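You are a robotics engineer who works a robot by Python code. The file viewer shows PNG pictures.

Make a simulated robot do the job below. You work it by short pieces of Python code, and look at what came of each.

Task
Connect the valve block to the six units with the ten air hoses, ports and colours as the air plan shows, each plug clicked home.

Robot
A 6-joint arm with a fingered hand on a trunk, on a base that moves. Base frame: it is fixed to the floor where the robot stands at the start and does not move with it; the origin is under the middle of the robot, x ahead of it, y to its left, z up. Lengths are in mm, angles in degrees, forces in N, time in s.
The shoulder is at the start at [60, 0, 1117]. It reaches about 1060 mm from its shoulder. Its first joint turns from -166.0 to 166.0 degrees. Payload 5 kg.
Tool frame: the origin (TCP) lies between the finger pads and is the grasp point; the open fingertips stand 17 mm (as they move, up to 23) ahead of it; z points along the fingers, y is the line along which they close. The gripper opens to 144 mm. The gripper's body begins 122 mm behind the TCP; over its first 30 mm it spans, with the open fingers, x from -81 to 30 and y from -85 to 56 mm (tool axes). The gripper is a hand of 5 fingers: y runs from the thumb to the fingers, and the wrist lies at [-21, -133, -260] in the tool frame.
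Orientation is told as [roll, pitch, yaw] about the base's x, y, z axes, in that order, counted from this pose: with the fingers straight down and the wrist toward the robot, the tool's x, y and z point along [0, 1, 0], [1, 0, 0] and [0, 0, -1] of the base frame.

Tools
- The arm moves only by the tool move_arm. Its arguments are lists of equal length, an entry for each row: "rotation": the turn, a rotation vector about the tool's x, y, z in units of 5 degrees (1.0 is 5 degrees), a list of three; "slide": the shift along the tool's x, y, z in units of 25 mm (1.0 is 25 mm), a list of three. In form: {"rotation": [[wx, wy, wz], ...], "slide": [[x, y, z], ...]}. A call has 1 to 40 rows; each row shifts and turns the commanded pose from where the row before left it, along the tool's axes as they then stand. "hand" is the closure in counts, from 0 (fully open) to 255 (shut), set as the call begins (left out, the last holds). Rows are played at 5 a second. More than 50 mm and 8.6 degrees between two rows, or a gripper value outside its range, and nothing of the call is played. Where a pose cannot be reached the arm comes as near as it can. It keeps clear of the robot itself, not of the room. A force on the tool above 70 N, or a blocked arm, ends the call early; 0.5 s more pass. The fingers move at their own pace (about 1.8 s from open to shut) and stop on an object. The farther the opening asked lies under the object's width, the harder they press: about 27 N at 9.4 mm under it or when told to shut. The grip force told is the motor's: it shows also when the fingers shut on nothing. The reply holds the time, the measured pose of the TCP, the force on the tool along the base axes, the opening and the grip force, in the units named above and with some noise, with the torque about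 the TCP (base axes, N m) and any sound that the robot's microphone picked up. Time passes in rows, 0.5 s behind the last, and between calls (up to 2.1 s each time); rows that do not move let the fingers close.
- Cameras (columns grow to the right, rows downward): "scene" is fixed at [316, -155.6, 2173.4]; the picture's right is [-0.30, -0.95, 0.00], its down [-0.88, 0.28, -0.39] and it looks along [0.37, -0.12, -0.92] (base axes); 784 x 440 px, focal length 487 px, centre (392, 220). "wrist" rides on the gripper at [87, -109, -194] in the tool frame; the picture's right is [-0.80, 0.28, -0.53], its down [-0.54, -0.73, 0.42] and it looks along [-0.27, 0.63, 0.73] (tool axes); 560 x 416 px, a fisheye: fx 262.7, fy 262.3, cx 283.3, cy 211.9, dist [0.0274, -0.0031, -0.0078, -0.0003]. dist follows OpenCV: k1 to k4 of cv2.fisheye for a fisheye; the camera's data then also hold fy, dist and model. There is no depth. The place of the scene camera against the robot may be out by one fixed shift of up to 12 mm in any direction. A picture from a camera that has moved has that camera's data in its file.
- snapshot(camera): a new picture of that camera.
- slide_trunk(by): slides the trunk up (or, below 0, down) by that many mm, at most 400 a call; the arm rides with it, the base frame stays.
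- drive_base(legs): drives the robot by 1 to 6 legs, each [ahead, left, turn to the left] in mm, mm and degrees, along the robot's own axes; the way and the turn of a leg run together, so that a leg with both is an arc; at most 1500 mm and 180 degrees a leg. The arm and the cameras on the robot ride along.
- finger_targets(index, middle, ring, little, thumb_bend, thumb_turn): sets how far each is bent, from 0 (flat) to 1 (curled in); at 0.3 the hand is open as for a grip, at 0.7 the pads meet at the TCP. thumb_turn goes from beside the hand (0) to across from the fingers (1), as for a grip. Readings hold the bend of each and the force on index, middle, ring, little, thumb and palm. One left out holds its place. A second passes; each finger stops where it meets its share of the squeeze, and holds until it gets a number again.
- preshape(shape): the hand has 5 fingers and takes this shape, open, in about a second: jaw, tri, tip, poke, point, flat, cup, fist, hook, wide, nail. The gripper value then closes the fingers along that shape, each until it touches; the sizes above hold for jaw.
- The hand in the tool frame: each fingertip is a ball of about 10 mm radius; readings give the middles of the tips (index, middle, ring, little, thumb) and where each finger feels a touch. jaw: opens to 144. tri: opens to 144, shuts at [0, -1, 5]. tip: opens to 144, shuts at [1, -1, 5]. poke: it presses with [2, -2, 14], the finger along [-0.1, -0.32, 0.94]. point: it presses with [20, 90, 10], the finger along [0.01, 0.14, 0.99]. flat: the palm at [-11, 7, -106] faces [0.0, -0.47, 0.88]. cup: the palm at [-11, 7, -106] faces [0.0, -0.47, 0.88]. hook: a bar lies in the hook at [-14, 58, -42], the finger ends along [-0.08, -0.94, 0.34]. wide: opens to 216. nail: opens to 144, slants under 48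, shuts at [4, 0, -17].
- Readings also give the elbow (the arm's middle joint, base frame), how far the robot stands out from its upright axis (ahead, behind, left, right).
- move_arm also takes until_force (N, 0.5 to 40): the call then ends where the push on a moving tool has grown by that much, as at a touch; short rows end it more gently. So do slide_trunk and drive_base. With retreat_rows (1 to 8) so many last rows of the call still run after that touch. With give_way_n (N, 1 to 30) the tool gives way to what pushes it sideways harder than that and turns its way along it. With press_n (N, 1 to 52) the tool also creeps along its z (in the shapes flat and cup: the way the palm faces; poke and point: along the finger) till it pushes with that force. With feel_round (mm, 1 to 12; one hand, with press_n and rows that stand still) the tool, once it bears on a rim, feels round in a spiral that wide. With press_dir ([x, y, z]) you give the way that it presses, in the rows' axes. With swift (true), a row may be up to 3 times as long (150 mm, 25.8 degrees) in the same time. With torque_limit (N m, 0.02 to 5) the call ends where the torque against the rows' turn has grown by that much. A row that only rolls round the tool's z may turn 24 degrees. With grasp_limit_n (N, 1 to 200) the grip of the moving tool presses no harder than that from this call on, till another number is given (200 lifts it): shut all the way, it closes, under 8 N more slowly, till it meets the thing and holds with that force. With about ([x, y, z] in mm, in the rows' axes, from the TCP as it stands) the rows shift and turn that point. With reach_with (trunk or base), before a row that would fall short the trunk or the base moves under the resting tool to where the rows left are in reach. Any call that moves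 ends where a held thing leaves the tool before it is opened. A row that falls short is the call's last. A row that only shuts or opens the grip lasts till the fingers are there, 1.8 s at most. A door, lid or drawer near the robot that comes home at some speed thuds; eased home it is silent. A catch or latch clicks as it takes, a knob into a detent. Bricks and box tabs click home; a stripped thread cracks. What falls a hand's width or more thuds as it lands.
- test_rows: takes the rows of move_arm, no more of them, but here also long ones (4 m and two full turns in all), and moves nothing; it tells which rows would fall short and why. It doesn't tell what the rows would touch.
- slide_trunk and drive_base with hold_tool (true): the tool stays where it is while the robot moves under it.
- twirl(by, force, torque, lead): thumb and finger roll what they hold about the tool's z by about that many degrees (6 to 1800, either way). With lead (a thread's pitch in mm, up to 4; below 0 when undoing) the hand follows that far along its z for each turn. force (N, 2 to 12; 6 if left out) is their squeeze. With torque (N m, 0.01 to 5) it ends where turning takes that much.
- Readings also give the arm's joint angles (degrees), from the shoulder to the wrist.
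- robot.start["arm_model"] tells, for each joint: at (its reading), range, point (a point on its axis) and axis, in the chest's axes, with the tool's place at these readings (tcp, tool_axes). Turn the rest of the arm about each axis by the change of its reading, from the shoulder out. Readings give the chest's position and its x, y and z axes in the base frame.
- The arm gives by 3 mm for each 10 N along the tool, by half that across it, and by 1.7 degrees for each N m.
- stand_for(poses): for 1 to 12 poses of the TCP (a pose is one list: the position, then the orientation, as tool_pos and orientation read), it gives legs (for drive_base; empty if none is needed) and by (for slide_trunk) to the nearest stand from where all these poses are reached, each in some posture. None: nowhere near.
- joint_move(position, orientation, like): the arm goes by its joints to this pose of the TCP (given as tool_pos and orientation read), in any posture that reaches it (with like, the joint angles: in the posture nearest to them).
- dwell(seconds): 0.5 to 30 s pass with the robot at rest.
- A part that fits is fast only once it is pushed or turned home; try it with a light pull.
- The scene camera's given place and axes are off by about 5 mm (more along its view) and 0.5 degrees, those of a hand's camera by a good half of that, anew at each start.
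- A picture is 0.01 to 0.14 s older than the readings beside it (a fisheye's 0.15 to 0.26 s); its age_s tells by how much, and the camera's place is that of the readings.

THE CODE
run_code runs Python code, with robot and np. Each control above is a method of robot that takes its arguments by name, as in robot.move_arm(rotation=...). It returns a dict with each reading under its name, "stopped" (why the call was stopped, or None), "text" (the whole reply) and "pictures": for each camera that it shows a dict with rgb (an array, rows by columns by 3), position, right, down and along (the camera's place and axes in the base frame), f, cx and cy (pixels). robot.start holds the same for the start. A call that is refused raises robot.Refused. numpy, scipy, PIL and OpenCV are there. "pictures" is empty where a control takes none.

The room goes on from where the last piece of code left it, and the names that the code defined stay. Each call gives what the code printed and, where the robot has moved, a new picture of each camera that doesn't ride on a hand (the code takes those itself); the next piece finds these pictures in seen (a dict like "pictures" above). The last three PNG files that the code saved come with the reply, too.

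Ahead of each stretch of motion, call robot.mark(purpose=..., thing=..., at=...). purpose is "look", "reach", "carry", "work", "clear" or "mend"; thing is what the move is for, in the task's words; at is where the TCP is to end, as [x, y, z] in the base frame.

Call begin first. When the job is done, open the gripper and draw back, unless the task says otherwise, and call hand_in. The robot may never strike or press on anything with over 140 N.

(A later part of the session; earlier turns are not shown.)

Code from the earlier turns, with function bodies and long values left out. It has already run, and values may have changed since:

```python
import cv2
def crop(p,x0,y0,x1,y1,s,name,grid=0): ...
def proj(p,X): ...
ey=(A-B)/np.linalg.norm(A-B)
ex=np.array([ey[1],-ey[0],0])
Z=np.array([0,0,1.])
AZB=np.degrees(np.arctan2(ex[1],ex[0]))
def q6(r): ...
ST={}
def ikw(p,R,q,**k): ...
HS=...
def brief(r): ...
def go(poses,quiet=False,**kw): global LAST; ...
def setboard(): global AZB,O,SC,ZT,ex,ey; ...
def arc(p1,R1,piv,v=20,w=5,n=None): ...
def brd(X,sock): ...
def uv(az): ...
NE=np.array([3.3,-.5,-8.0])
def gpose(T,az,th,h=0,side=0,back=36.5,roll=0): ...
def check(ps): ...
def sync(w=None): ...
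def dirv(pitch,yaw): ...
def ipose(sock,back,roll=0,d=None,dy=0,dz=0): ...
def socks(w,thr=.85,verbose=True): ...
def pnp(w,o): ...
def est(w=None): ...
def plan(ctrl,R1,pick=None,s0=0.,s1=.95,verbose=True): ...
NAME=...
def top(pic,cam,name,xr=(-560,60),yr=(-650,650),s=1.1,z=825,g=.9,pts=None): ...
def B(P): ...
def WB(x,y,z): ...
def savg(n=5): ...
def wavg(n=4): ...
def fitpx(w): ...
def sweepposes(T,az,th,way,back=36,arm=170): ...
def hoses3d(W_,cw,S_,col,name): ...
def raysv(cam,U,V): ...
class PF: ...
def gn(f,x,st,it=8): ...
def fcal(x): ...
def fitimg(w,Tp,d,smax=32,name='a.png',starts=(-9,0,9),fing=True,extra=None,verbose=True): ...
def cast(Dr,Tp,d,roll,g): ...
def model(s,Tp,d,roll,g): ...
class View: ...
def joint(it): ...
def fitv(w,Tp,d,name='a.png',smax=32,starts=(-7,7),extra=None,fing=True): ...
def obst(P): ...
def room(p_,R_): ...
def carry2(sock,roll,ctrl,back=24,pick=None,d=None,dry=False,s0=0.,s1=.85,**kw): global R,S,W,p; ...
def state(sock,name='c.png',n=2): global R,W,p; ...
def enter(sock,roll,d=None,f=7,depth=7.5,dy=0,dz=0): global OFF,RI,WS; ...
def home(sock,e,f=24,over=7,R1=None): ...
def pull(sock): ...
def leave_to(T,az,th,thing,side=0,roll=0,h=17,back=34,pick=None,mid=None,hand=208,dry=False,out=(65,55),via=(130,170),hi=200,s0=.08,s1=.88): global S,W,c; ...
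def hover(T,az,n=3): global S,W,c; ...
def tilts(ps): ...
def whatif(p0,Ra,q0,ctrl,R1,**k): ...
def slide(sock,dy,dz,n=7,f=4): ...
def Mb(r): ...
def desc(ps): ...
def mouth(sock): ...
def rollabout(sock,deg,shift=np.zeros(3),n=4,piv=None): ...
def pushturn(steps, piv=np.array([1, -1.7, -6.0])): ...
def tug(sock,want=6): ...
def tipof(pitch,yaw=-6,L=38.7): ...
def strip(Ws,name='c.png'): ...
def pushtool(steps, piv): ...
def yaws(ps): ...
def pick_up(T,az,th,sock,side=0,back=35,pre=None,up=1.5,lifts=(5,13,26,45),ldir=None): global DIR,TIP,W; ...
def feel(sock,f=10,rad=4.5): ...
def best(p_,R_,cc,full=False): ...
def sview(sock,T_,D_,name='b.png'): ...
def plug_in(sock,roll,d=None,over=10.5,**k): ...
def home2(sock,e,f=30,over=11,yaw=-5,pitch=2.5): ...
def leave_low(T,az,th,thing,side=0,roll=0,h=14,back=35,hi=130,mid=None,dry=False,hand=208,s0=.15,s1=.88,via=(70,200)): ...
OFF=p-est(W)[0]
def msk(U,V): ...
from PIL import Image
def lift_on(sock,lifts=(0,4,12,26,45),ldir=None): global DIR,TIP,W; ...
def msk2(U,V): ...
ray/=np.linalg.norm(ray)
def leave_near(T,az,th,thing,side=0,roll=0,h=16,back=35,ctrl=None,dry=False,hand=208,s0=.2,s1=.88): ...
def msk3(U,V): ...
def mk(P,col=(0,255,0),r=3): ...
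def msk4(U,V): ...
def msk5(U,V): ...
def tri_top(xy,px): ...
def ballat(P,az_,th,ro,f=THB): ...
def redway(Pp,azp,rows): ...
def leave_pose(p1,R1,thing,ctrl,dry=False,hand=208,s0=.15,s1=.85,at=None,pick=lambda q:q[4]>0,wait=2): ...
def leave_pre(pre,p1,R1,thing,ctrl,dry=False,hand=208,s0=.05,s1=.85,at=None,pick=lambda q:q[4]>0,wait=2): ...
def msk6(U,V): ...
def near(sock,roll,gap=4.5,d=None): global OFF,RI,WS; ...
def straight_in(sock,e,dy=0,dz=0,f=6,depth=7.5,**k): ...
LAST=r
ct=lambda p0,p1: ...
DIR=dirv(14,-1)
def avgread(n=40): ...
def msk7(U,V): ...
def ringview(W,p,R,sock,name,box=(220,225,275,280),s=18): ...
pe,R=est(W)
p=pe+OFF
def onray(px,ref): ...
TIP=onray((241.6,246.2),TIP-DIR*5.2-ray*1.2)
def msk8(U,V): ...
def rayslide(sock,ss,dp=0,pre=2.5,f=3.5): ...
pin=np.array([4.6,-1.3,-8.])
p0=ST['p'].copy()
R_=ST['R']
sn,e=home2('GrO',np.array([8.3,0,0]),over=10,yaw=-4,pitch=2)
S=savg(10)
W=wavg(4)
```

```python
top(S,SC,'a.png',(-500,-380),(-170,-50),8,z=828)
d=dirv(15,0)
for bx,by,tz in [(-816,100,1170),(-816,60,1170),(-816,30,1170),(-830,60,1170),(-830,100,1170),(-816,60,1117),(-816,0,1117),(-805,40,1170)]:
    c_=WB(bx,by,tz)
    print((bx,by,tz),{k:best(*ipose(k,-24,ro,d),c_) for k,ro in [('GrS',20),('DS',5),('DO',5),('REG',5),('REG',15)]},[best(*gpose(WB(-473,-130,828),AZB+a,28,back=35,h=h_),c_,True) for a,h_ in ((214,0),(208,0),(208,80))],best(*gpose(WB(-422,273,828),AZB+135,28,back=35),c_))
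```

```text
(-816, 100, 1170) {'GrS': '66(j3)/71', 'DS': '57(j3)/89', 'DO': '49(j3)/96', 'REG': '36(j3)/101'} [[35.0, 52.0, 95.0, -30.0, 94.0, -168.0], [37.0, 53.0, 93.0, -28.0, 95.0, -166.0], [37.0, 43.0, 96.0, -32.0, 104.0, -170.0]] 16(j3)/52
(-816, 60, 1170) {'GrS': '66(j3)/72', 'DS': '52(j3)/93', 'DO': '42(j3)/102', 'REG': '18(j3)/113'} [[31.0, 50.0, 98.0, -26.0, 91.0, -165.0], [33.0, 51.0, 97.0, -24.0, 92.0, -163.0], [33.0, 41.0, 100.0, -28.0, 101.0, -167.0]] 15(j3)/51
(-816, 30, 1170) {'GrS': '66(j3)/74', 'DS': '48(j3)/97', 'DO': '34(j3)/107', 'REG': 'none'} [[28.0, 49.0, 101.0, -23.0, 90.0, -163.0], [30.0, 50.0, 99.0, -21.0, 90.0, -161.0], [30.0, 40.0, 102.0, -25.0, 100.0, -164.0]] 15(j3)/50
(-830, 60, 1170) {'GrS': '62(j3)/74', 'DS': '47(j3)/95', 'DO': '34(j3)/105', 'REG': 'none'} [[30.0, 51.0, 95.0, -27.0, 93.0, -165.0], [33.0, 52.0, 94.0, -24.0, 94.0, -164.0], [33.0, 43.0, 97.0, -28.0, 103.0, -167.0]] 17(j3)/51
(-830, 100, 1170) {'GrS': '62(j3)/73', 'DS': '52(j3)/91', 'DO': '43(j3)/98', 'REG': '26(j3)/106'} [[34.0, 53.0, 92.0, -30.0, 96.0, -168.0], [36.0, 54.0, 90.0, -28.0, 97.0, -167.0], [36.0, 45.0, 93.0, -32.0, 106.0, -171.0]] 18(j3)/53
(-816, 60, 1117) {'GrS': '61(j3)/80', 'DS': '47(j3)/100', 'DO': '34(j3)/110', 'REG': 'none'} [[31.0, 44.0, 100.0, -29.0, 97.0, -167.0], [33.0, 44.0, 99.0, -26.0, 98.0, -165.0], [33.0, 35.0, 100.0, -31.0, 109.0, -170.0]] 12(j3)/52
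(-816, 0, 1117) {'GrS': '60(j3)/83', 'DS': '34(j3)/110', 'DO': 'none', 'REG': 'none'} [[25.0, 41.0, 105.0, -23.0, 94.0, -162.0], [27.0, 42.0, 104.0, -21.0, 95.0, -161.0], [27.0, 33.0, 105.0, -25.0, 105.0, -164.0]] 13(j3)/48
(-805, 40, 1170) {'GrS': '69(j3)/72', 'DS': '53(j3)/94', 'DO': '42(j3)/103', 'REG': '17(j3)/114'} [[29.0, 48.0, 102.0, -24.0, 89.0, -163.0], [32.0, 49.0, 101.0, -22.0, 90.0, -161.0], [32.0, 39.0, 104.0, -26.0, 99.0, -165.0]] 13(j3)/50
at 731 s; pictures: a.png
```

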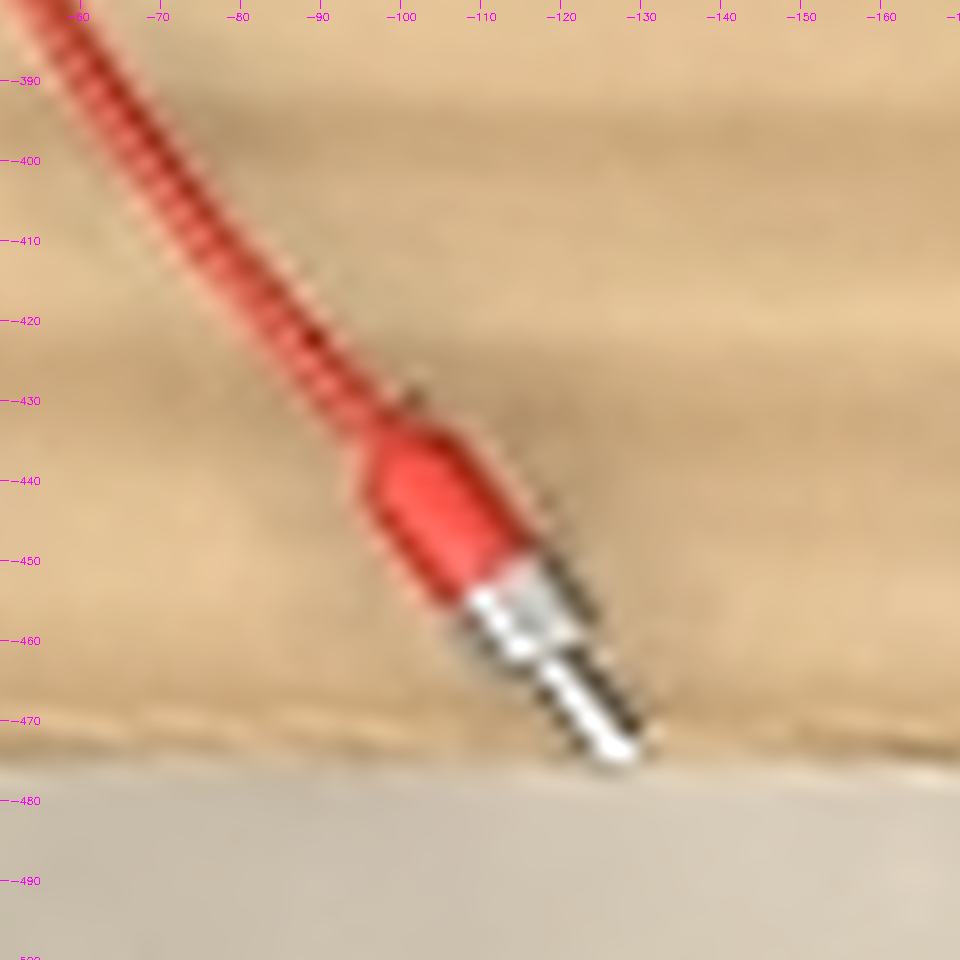

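```python
e_=est(); ST['p'],ST['R']=e_[0]+OFF-ex*2,e_[1]
p0=ST['p'].copy(); R_=ST['R']; up=-R_[:,2]; up=up-ex*(up@ex); up/=np.linalg.norm(up)
pv=p0+Z*70-ex*190; Rv=gpose(pv,AZB+25,20)[1]
pl=plan([p0+up*60-ex*35,p0+up*70-ex*110,pv],Rv,s0=.25,s1=1,pick=lambda q:q[4]>0)
ps=pl[0][1]; print([B(a).round().astype(int).tolist() for a,b in ps],[int(room(*x).min()) for x in ps])
if check(ps):
    robot.mark(purpose='clear',thing='hose plug in '+NAME['GrO'],at=pv.round().tolist())
    go([(p0,R_)]*2+ps,hand=208,grasp_limit_n=200)
    T=WB(-475,-128.5,828); az=AZB+214
    robot.mark(purpose='reach',thing='red hose plug',at=gpose(T,az,28,back=35)[0].round().tolist())
    cb=B(np.array(LAST['chest position'])); dv=ex*(-817-cb[0])+ey*(82-cb[1]); h=np.radians(LAST['robot x, y, heading'][2])
    leg=[round(float(dv[0]*np.cos(h)+dv[1]*np.sin(h)),1),round(float(-dv[0]*np.sin(h)+dv[1]*np.cos(h)),1),0]; print(leg)
    r=robot.drive_base(legs=[leg]); print(r['stopped'],r['robot x, y, heading'])
    r=robot.slide_trunk(by=54); LAST=r; ST['q']=q6(r); W=wavg(2); sync(W); brief(r)
    cc=np.array(r['chest position']); print(B(cc),B(ST['p']))
    S=savg(6); top(S,SC,'a.png',(-500,30),(-250,420),1.9); crop(W,0,0,560,416,2,'b.png')
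```

```text
end [  9.  -1. 110. -52.  50.  81.] rows 8 clear (13, 0, 11) margin 37 turn 30 of 29 max tilt 20
[[-29, 105, 1073], [-49, 103, 1093], [-78, 102, 1110], [-105, 102, 1120], [-134, 102, 1126], [-168, 103, 1129], [-196, 105, 1131], [-211, 106, 1131]] [21, 42, 69, 94, 119, 145, 167, 178]
  test: every row is in reach
t 735.9 stop None p [716.8, -181.6, 1129.2] F [-0.3, 0.5, -0.2] w 27.9 0.0 q [8, -1, 111, -53, 50, 82] tr 1116.8 {"joints allow a turn about the tool's z of": [170.0, -30.0]}
   meas-cmd [-2.29  2.52 -1.48] [-0.27 -0.5  -0.  ]
[31.8, -98.9, 0]
None [116.2, -117.3, -0.6]
t 738.6 stop None p [746.0, -280.0, 1182.4] F [0.1, -0.1, -0.1] w 27.7 0.0 q [8, -1, 111, -52, 50, 81] tr 1168.0 {}
[-817.12   81.04 1168.  ] [-168.55   13.76 1182.86]
at 739 s; pictures: scene, a.png, b.png
```

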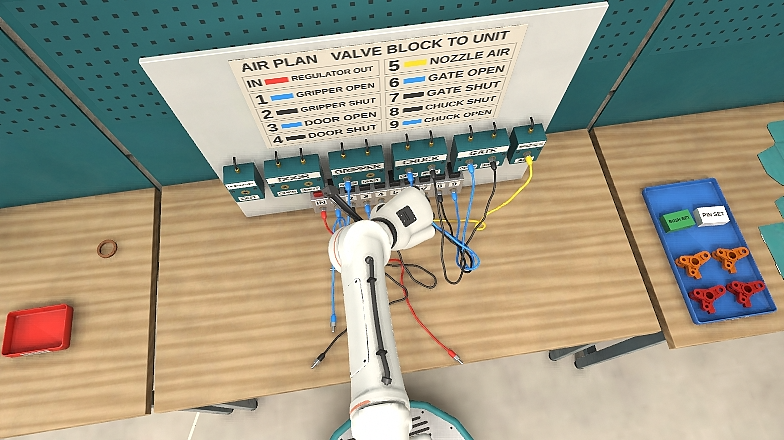

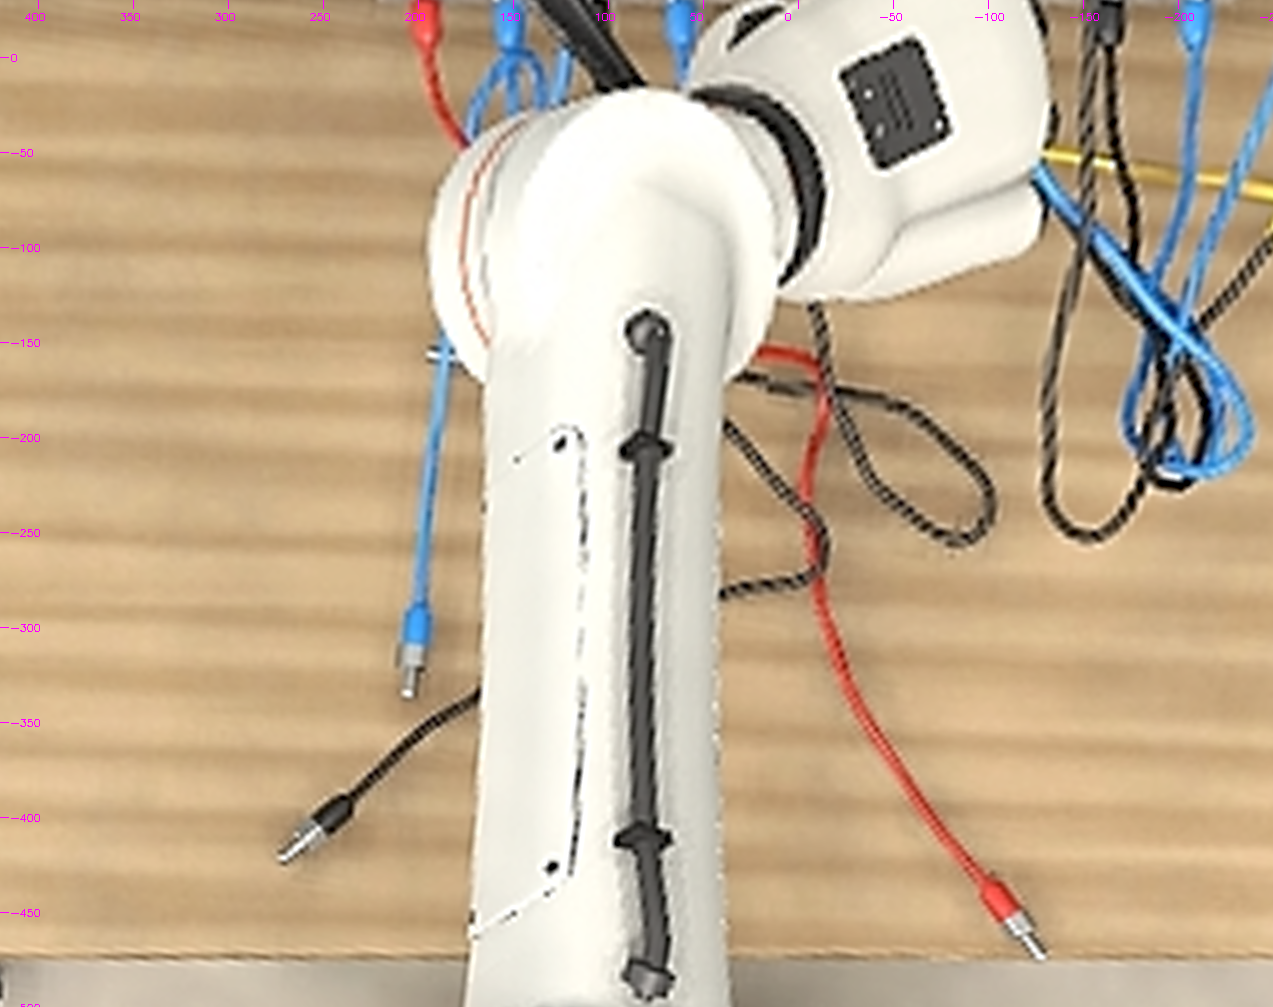

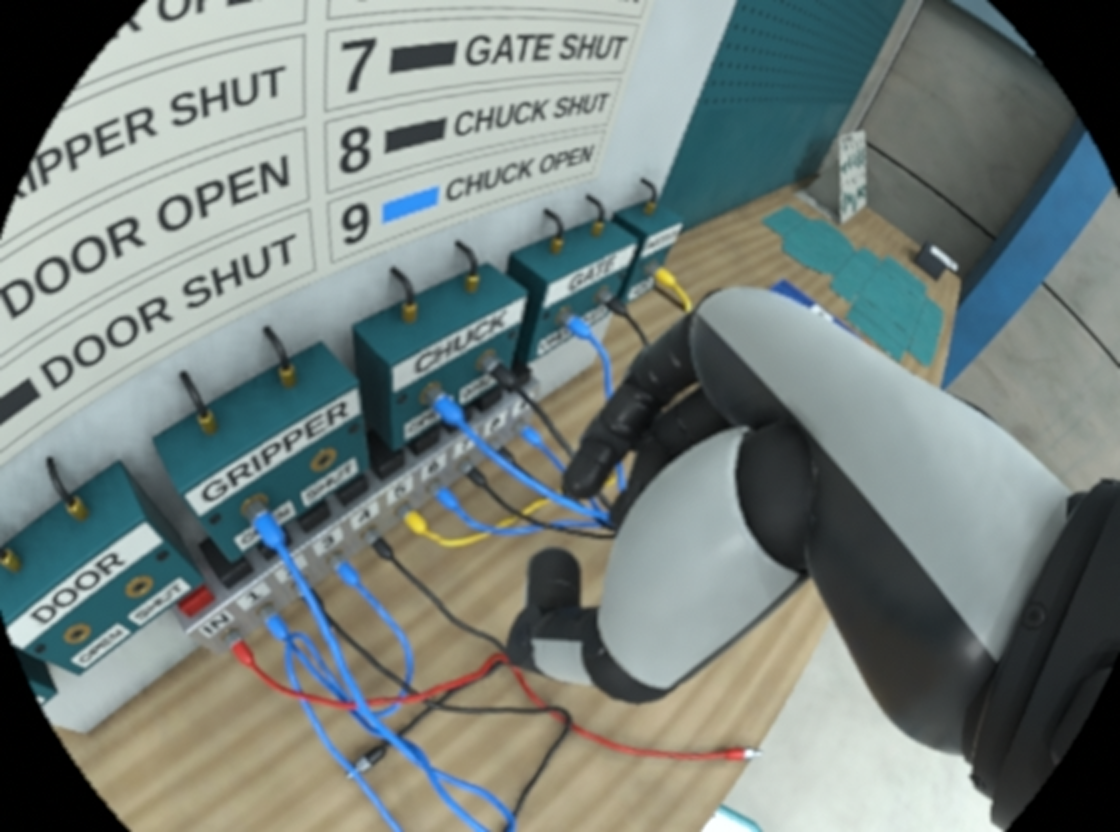

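```python
W=wavg(4); o=socks(W,.74); pp,RR=pnp(W,o)
T=WB(-475,-128.5,828); az=AZB+213
p1,R1=gpose(T,az,28,h=16,back=35); print(best(p1,R1,cc,True))
pl=plan([WB(-300,0,1190),WB(-430,-50,1130),p1+Z*150-ex*10,p1+Z*55,p1],R1,s0=0,s1=.97,pick=lambda q:q[4]>0)
for o_ in pl:
    print([B(a).round().astype(int).tolist() for a,b in o_[1][::2]]); print([B(a+b@HS[1,:3]).round().astype(int).tolist() for a,b in o_[1][::3]]); print(check(o_[1]))
```

```text
DO [ 0.7 -0.3] 0.9;  DS [ 0.7 -0.4] 0.9;  GrS [ 0.7 -0.4] 0.9;
pnp 3 [ 0.25  0.87 -0.06  0.08 -0.01  0.02] rms 0.04
[33.0, 49.0, 97.0, -28.0, 95.0, -167.0]
  end [  33.   49.   97.  -28.   95. -167.] rows 32 clear (23, 198, 8) margin 5 turn 220 of 172 max tilt 58
[[-183, 12, 1183], [-241, 2, 1178], [-289, -11, 1164], [-324, -23, 1147], [-351, -34, 1128], [-372, -45, 1107], [-390, -55, 1086], [-404, -64, 1064], [-416, -73, 1041], [-426, -81, 1017], [-434, -88, 992], [-440, -95, 965], [-444, -101, 937], [-447, -105, 907], [-447, -108, 875], [-447, -109, 844]]
[[-335, 88, 1421], [-383, 77, 1428], [-391, 64, 1418], [-375, 49, 1396], [-350, 33, 1362], [-322, 16, 1318], [-297, -4, 1268], [-278, -28, 1216], [-265, -59, 1164], [-257, -99, 1114], [-256, -142, 1064]]
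  test: every row is in reach
True
at 739 s; pictures: scene
```

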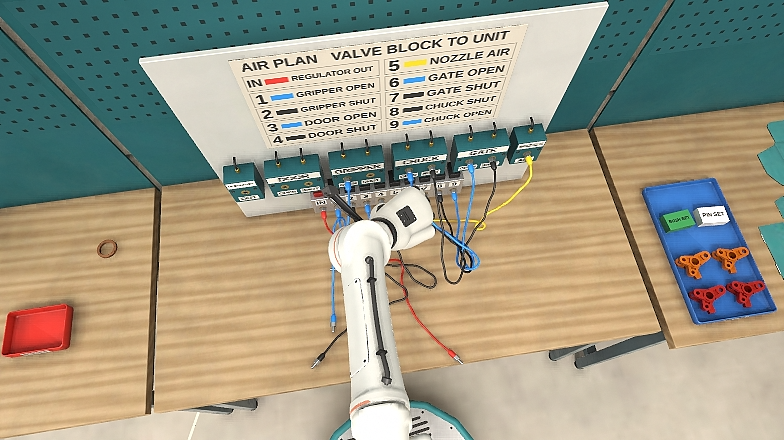

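```python
robot.mark(purpose='reach',thing='red hose plug',at=gpose(T,az,28,back=35)[0].round().tolist())
r=go(pl[0][1]+[pl[0][1][-1]]); hover(T,AZB+216.5)
```

```text
t 746.3 stop None p [455.6, -360.8, 834.3] F [0.5, -0.9, -0.2] w 27.7 0.0 q [33, 49, 97, -28, 95, -167] tr 1167.2 {"joints allow a turn about the tool's z of": [100.0, 0.0]}
   meas-cmd [1.84 0.75 1.39] [-0.05 -0.13  0.1 ]
at 746 s; pictures: scene, a.png, b.png, c.png
```

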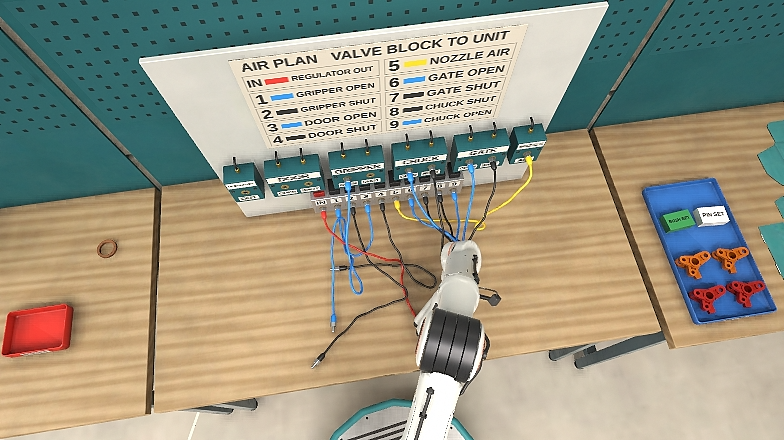

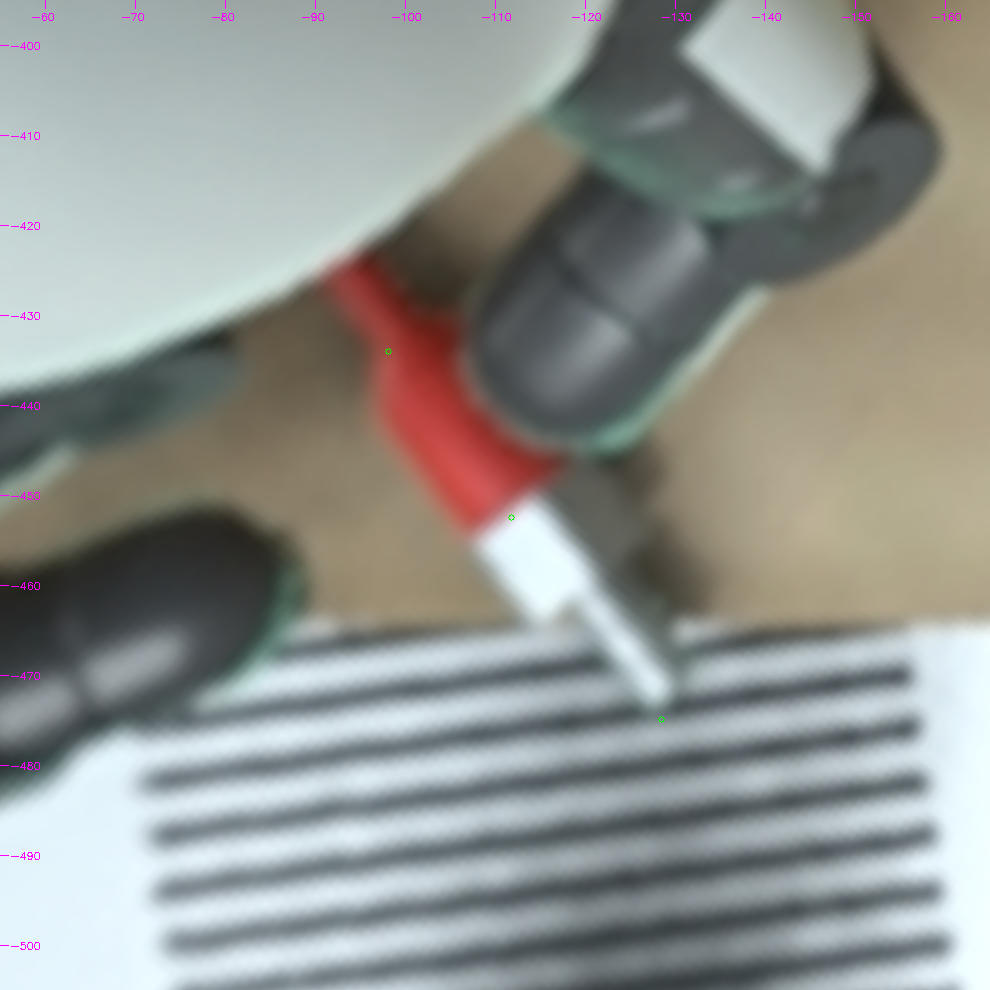

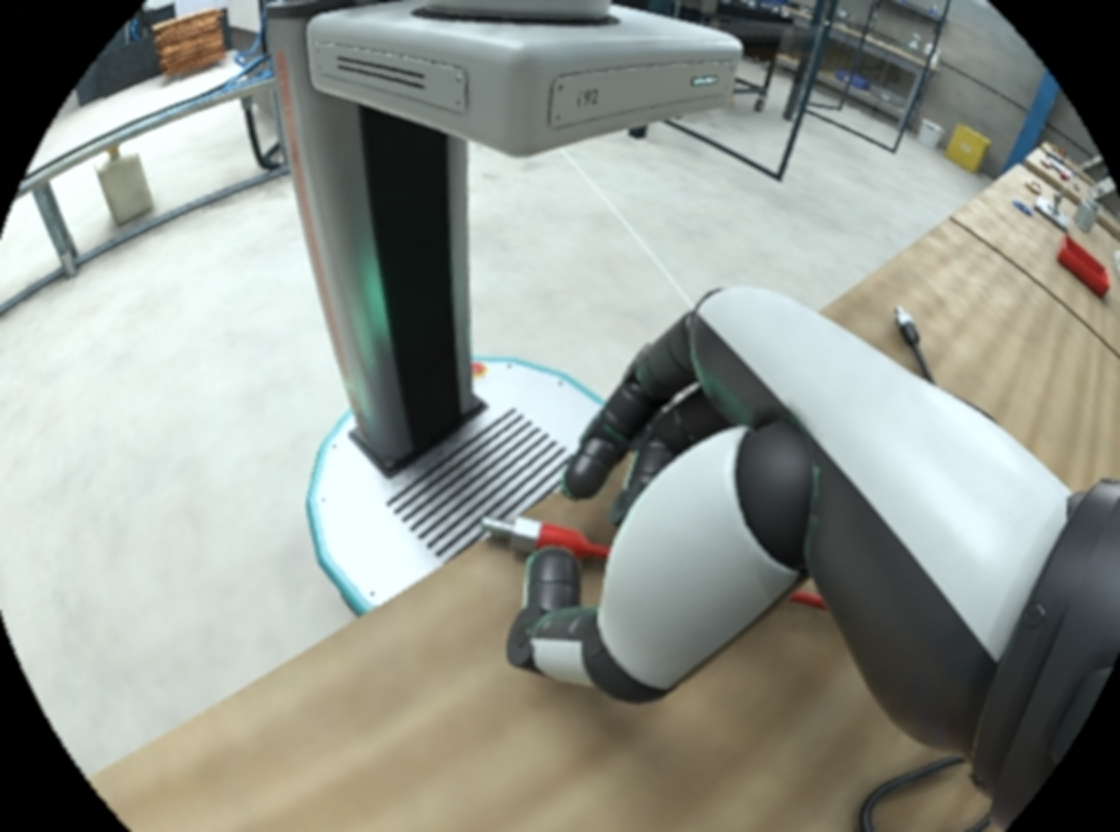

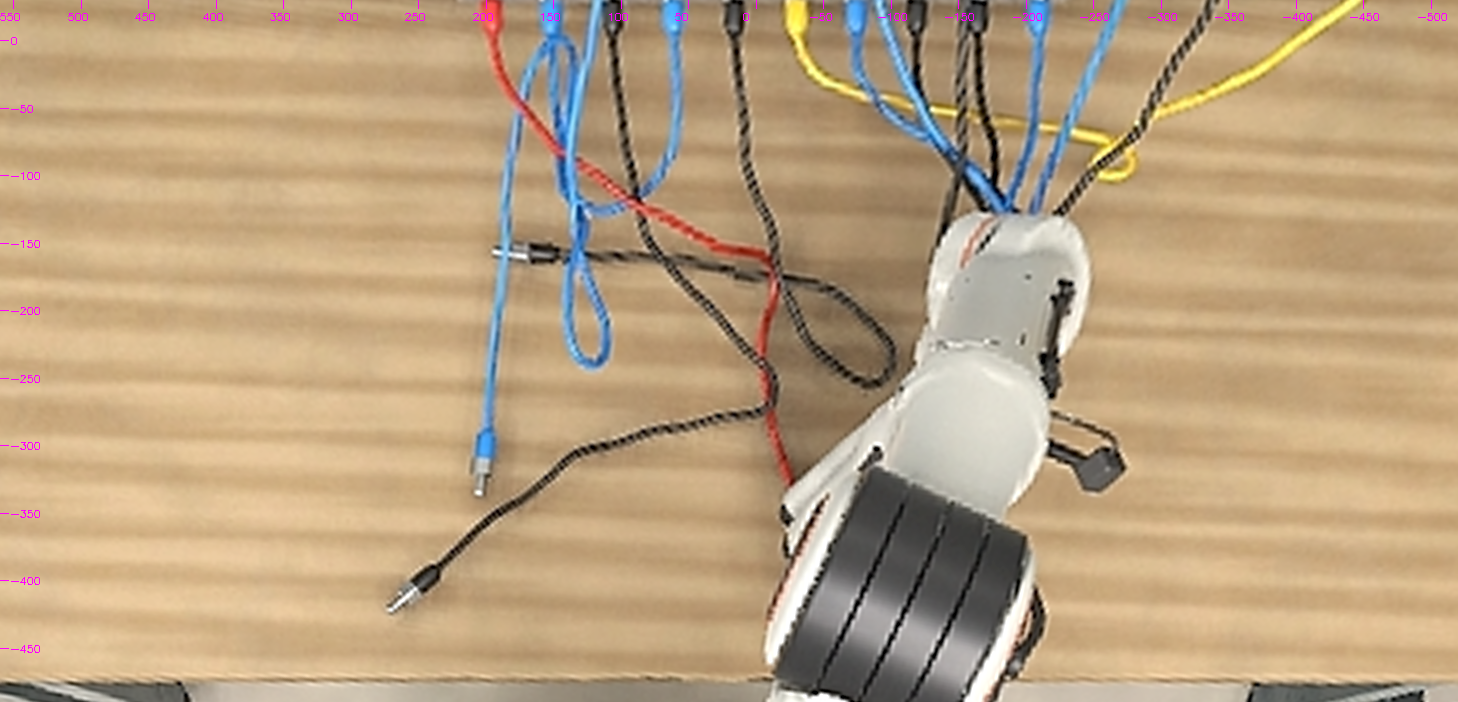

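```python
T=WB(-473.2,-129.8,828); T=T-uv(AZB+217)*34.5+uv(AZB+214.5)*34.5; az=AZB+214.5
pa,Ra=gpose(T,az,28,4.5,0,34.5)
pre=arc(pa,Ra,NE,v=7,w=4)
ok=pick_up(T,az,28,'REG',side=0,back=34.5,pre=pre,ldir=ex*.15); print(ok)
```

```text
touch h -1.8 [-0.5, 0.8, 0.9] None True
shut 8.8 7.0 [[4.3, 14.5, -14.7], [2.5, -18.5, -17.3]] [[1.9, 7.6, -10.9], None, None, None, [0.9, -9.5, -12.9]]
DOUBTFUL GRIP
False
at 749 s; pictures: scene, b.png
```

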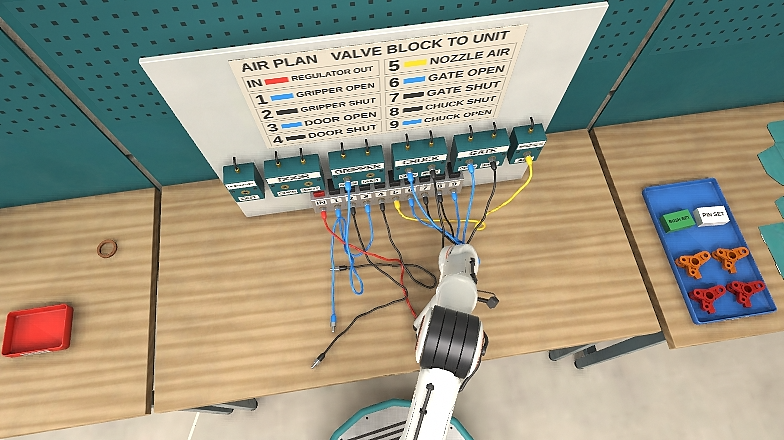

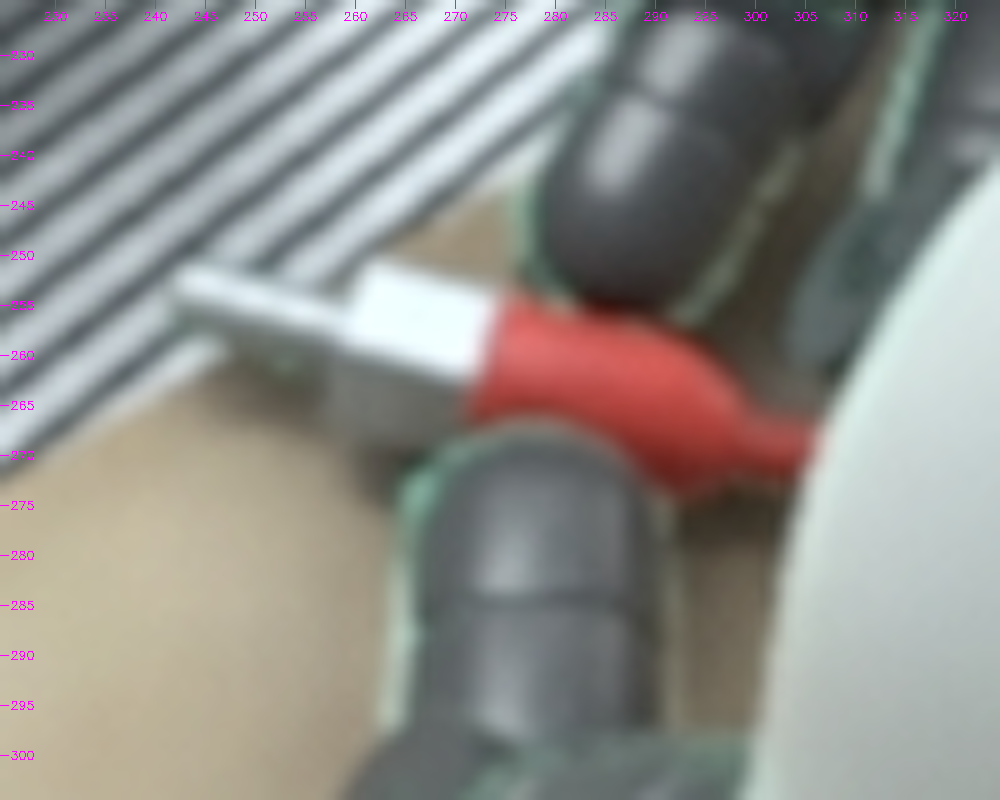

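```python
lift_on('REG',lifts=(0,4,12,26,45),ldir=ex*.9+ey*.35)
print(LAST['joint angles'])
```

```text
t 751.0 stop None p [494.9, -350.1, 860.2] F [-0.1, 0.0, -1.0] w 4.5 12.6 q [29, 49, 92, -30, 102, -169] tr 1167.1 {'touch': [[3.0, 5.0, -9.3], None, None, None, [4.0, -8.9, -10.2]], "joints allow a turn about the tool's z of": [100.0, 0.0]}
   meas-cmd [-0.28  1.06 -0.63] [-0.09 -0.2   0.03]
[[4.6, 12.3, -14.5], [2.5, -17.3, -17.6]] [13.5, 0.0, 0.1, 0.1, 13.9, 0.0] [[3.0, 5.0, -9.3], None, None, None, [4.0, -8.9, -10.2]]
  rms 7.29 tip [35.8 -2.9  1.1] pitch 16.1 yaw -1.2 pinch at 35.8
  rms 7.48 tip [35.5 -2.4  2. ] pitch 16.4 yaw -1.3 pinch at 35.7
  rms 7.48 tip [35.8 -2.8  1.1] pitch 17.6 yaw -1.0 pinch at 35.9
[35.8  -2.82  1.16] [ 0.96 -0.02  0.28]
[29.4, 48.6, 0.0, 91.9, -30.2, 102.1, -168.9]
at 751 s; pictures: scene, c.png, a.png
```

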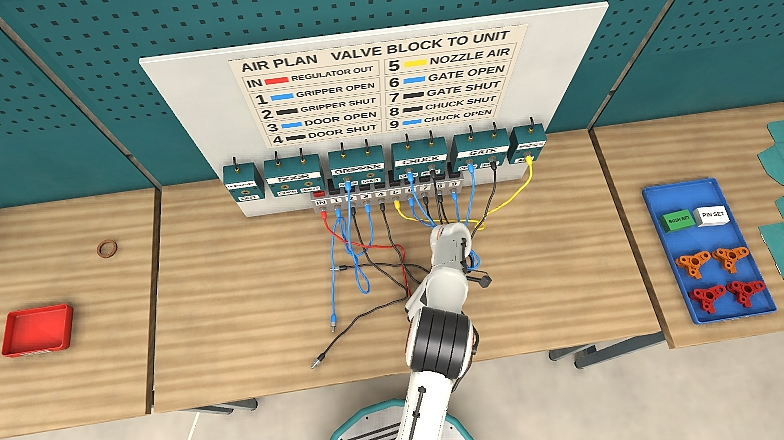

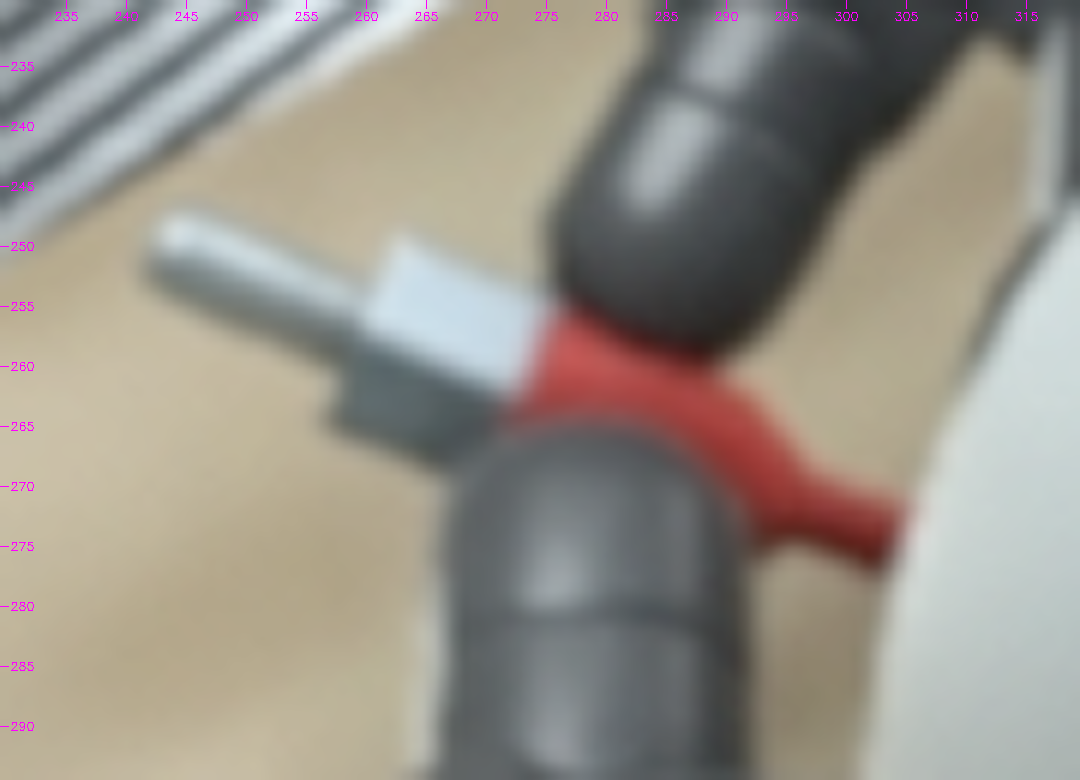

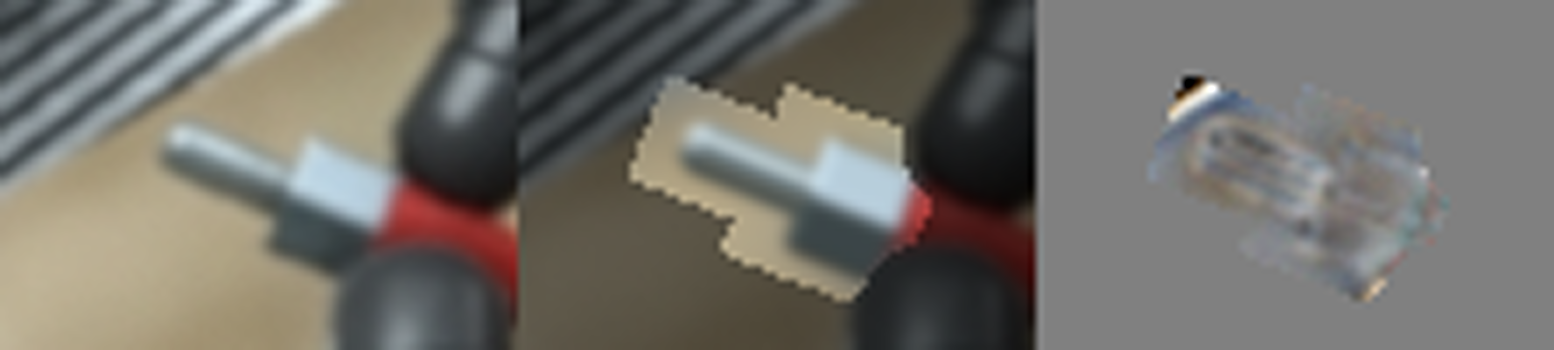

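```python
W=wavg(6); TIP,DIR=fitv(W,TIP,DIR,starts=(-7,7),extra=lambda U,V:~(V<247.5-(U-238)*.6),name=None); print(TIP,DIR)
d=dirv(15,0); pE,RE=ipose('REG',24,8,d); p0=ST['p'].copy()
pl=plan([p0+Z*150-ex*30-ey*25,WB(-430,60,1130),WB(-330,330,1130),pE-ex*110+Z*15,pE-ex*40,pE],RE,s0=0,s1=.87,pick=lambda q:q[4]>0)
ps=pl[0][1]; print(len(ps),[B(a).round().astype(int).tolist() for a,b in ps[::2]]); print([B(a+b@HS[1,:3]).round().astype(int).tolist() for a,b in ps[::3]]); print(ikw(*ipose('REG',-24,8,d),pl[0][3]),room(*ipose('REG',-24,8,d)))
if check(ps):
    k=16; r=go(ps[:k],hand=255); print(np.array(r['fingertips'])[[0,4]].tolist(),r['finger forces'])
    S=savg(4); top(S,SC,'a.png',(-500,30),(-250,420),1.9); W=wavg(1); crop(W,0,0,560,416,2,'b.png')
```

```text
rms 4.54 tip [35.5 -2.4  2. ] pitch 16.4 yaw -1.1 pinch at 35.7
  rms 4.56 tip [35.6 -2.6  1.7] pitch 16.5 yaw -1.1 pinch at 35.8
  rms 4.57 tip [35.7 -2.9  1.2] pitch 16.7 yaw -1.3 pinch at 35.7
[35.58 -2.56  1.71] [ 0.96 -0.02  0.28]
  end [-23.  52.  47. -65. 104.  98.] rows 36 clear (48, 0, 8) margin 6 turn 240 of 147 max tilt 63
36 [[-410, -94, 874], [-418, -86, 929], [-419, -56, 979], [-413, -16, 1016], [-402, 29, 1044], [-387, 73, 1063], [-370, 114, 1077], [-351, 153, 1086], [-330, 188, 1091], [-308, 221, 1094], [-285, 250, 1095], [-260, 277, 1094], [-233, 301, 1091], [-205, 321, 1087], [-176, 338, 1082], [-146, 351, 1075], [-113, 360, 1069], [-69, 364, 1063]]
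[[-220, -121, 1094], [-230, -64, 1179], [-230, 39, 1238], [-231, 138, 1280], [-231, 214, 1314], [-229, 270, 1341], [-227, 313, 1360], [-224, 349, 1371], [-220, 381, 1372], [-214, 411, 1365], [-204, 439, 1349], [-179, 461, 1327]]
(array([-21.47,  70.64,  14.2 , -73.  , 120.46,  80.89]), False) [15. 98. 82. 60. 31. 63.  5. 72. 65. 23. 14.  0.  7.]
  test: every row is in reach
t 755.4 stop None p [599.9, -99.9, 1089.6] F [-1.2, -0.3, -0.8] w 4.8 11.9 q [-10, 22, 93, -46, 100, -36] tr 1168.2 {'touch': [[3.4, 4.5, -11.1], None, None, None, [4.2, -9.0, -9.3]], "joints allow a turn about the tool's z of": [90.0, -80.0]}
   meas-cmd [-0.37  0.35  0.72] [ 0.26  0.19 -0.08]
[[4.6, 12.3, -14.5], [4.1, -17.6, -18.8]] [12.7, 0.1, 0.0, 0.1, 13.0, 0.0]
at 755 s; pictures: scene, a.png, b.png
```

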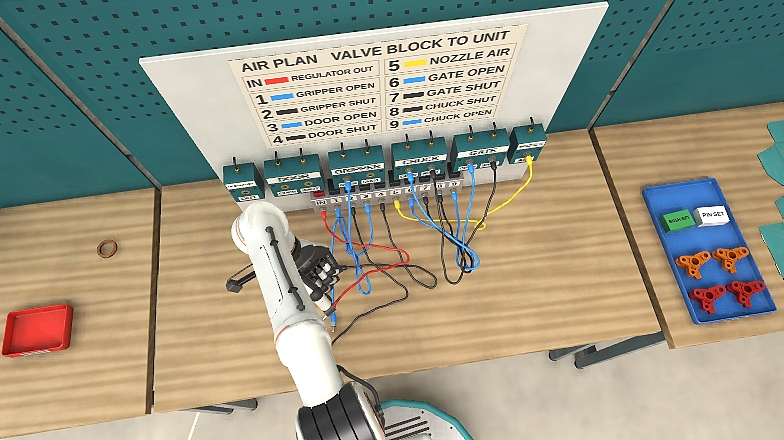

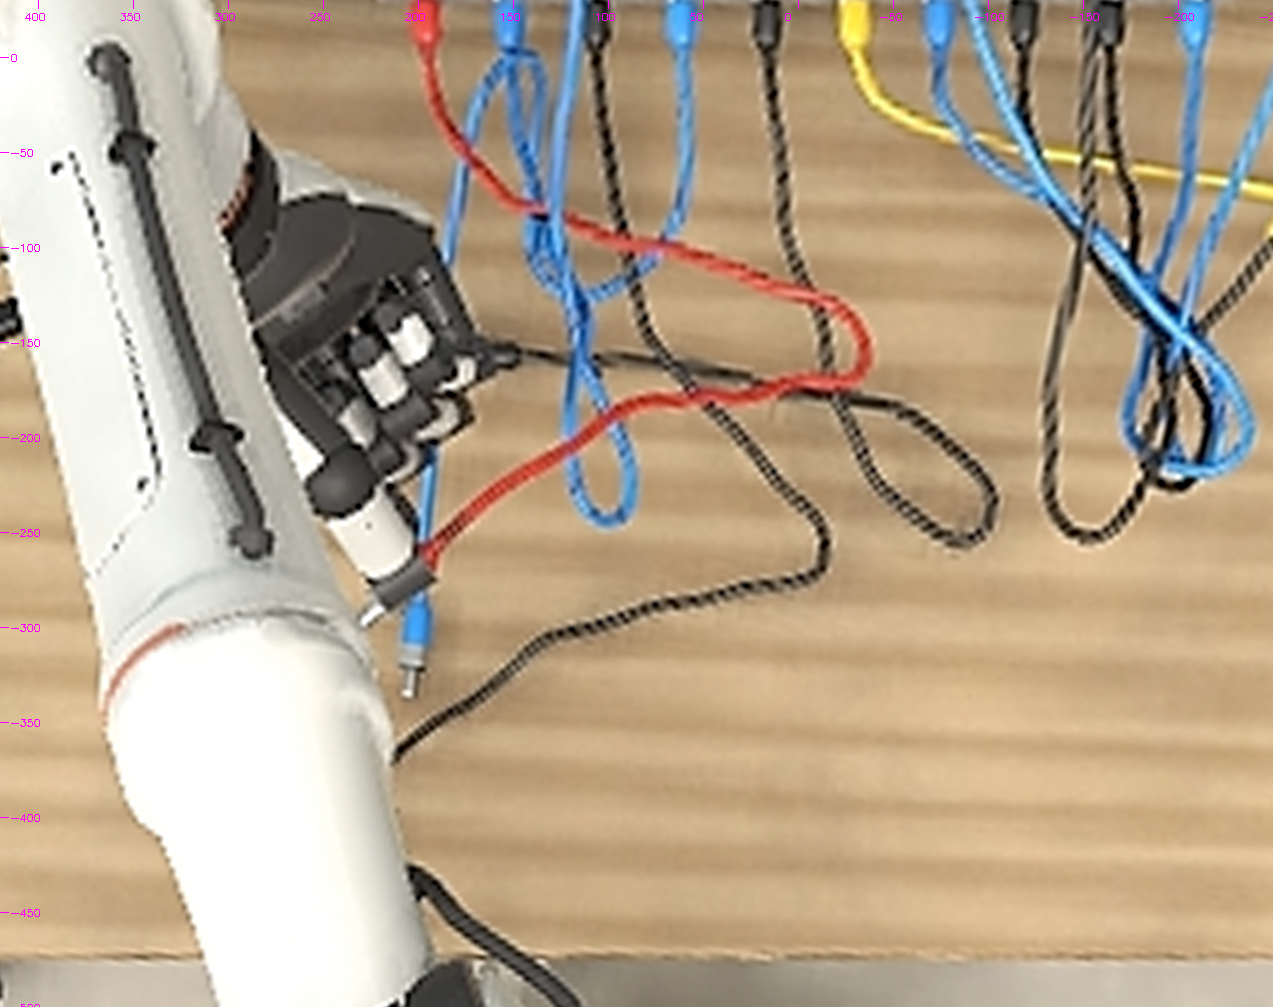

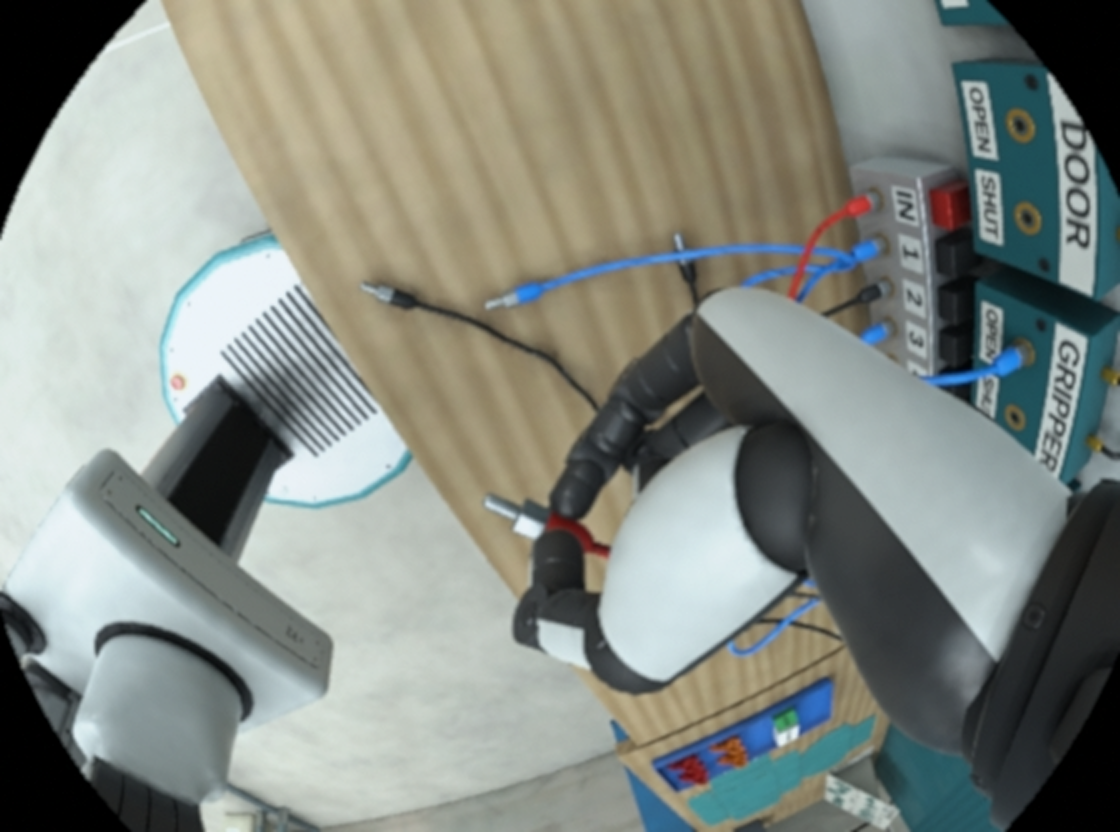

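```python
cc=np.array(LAST['chest position'])
for ro in (8,15,20,25,30):
    print(ro,best(*ipose('REG',-27,ro,dirv(16.5,0)),cc,True),room(*ipose('REG',-24,ro,dirv(16.5,0))))
S=savg(16); W=wavg(4); pe,Re=est(W)
def sview(S,pe,Re,pts,name,c=None,half=16,s=30):
    u0=proj(SC,pe+Re@(c if c is not None else TIP-DIR*22)); x0,y0=int(u0[0])-half,int(u0[1])-half
    im=cv2.resize(S['rgb'][y0:y0+2*half,x0:x0+2*half],None,fx=s,fy=s,interpolation=cv2.INTER_CUBIC).copy()
    for t,col in pts:
        u=proj(SC,pe+Re@t); cv2.circle(im,(int((u[0]-x0+.5)*s),int((u[1]-y0+.5)*s)),4,col,-1)
    Image.fromarray(im).save(name)
ft=np.array(LAST['fingertips'])
sview(S,pe,Re,[(TIP-DIR*k,(0,255,0)) for k in (0,16,28,51)]+[(TIP+ray*4,(255,0,255)),(ft[0],(255,255,0)),(ft[4],(0,255,255))],'a.png')
v=(pe-SC['position']); print(Re.T@v/np.linalg.norm(v))
T2,D2=fitv(W,TIP,DIR,starts=(-7,7),name='c.png'); print(T2,D2)
```

```text
8 [-21.0, 71.0, 14.0, -73.0, 119.0, 83.0] [ 19. 104.  87.  62.  32.  64.   6.  74.  66.  23.  15.   1.   8.]
15 [-19.0, 60.0, 33.0, -59.0, 104.0, 94.0] [ 15. 100.  87.  61.  30.  64.   4.  74.  66.  23.  17.   1.   8.]
20 [-18.0, 56.0, 39.0, -52.0, 97.0, 97.0] [ 15. 100.  87.  61.  29.  63.   3.  74.  66.  23.  19.   1.   8.]
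25 [-16.0, 53.0, 44.0, -45.0, 91.0, 99.0] [ 15. 100.  87.  61.  27.  62.   3.  74.  66.  23.  20.   1.   8.]
30 [-14.0, 50.0, 49.0, -38.0, 85.0, 100.0] [ 15. 100.  87.  62.  24.  61.   3.  74.  66.  23.  20.   1.   8.]
[0.15 0.94 0.31]
  rms 5.79 tip [37.  -2.7  0.7] pitch 17.3 yaw 3.2 pinch at 36.3
  rms 5.80 tip [34.9 -0.7  4.1] pitch 23.7 yaw 6.1 pinch at 36.3
  rms 5.81 tip [36.9 -2.7  0.7] pitch 18.2 yaw 3.4 pinch at 36.3
[36.3  -2.04  1.86] [0.94 0.07 0.34]
at 755 s; pictures: a.png, c.png
```

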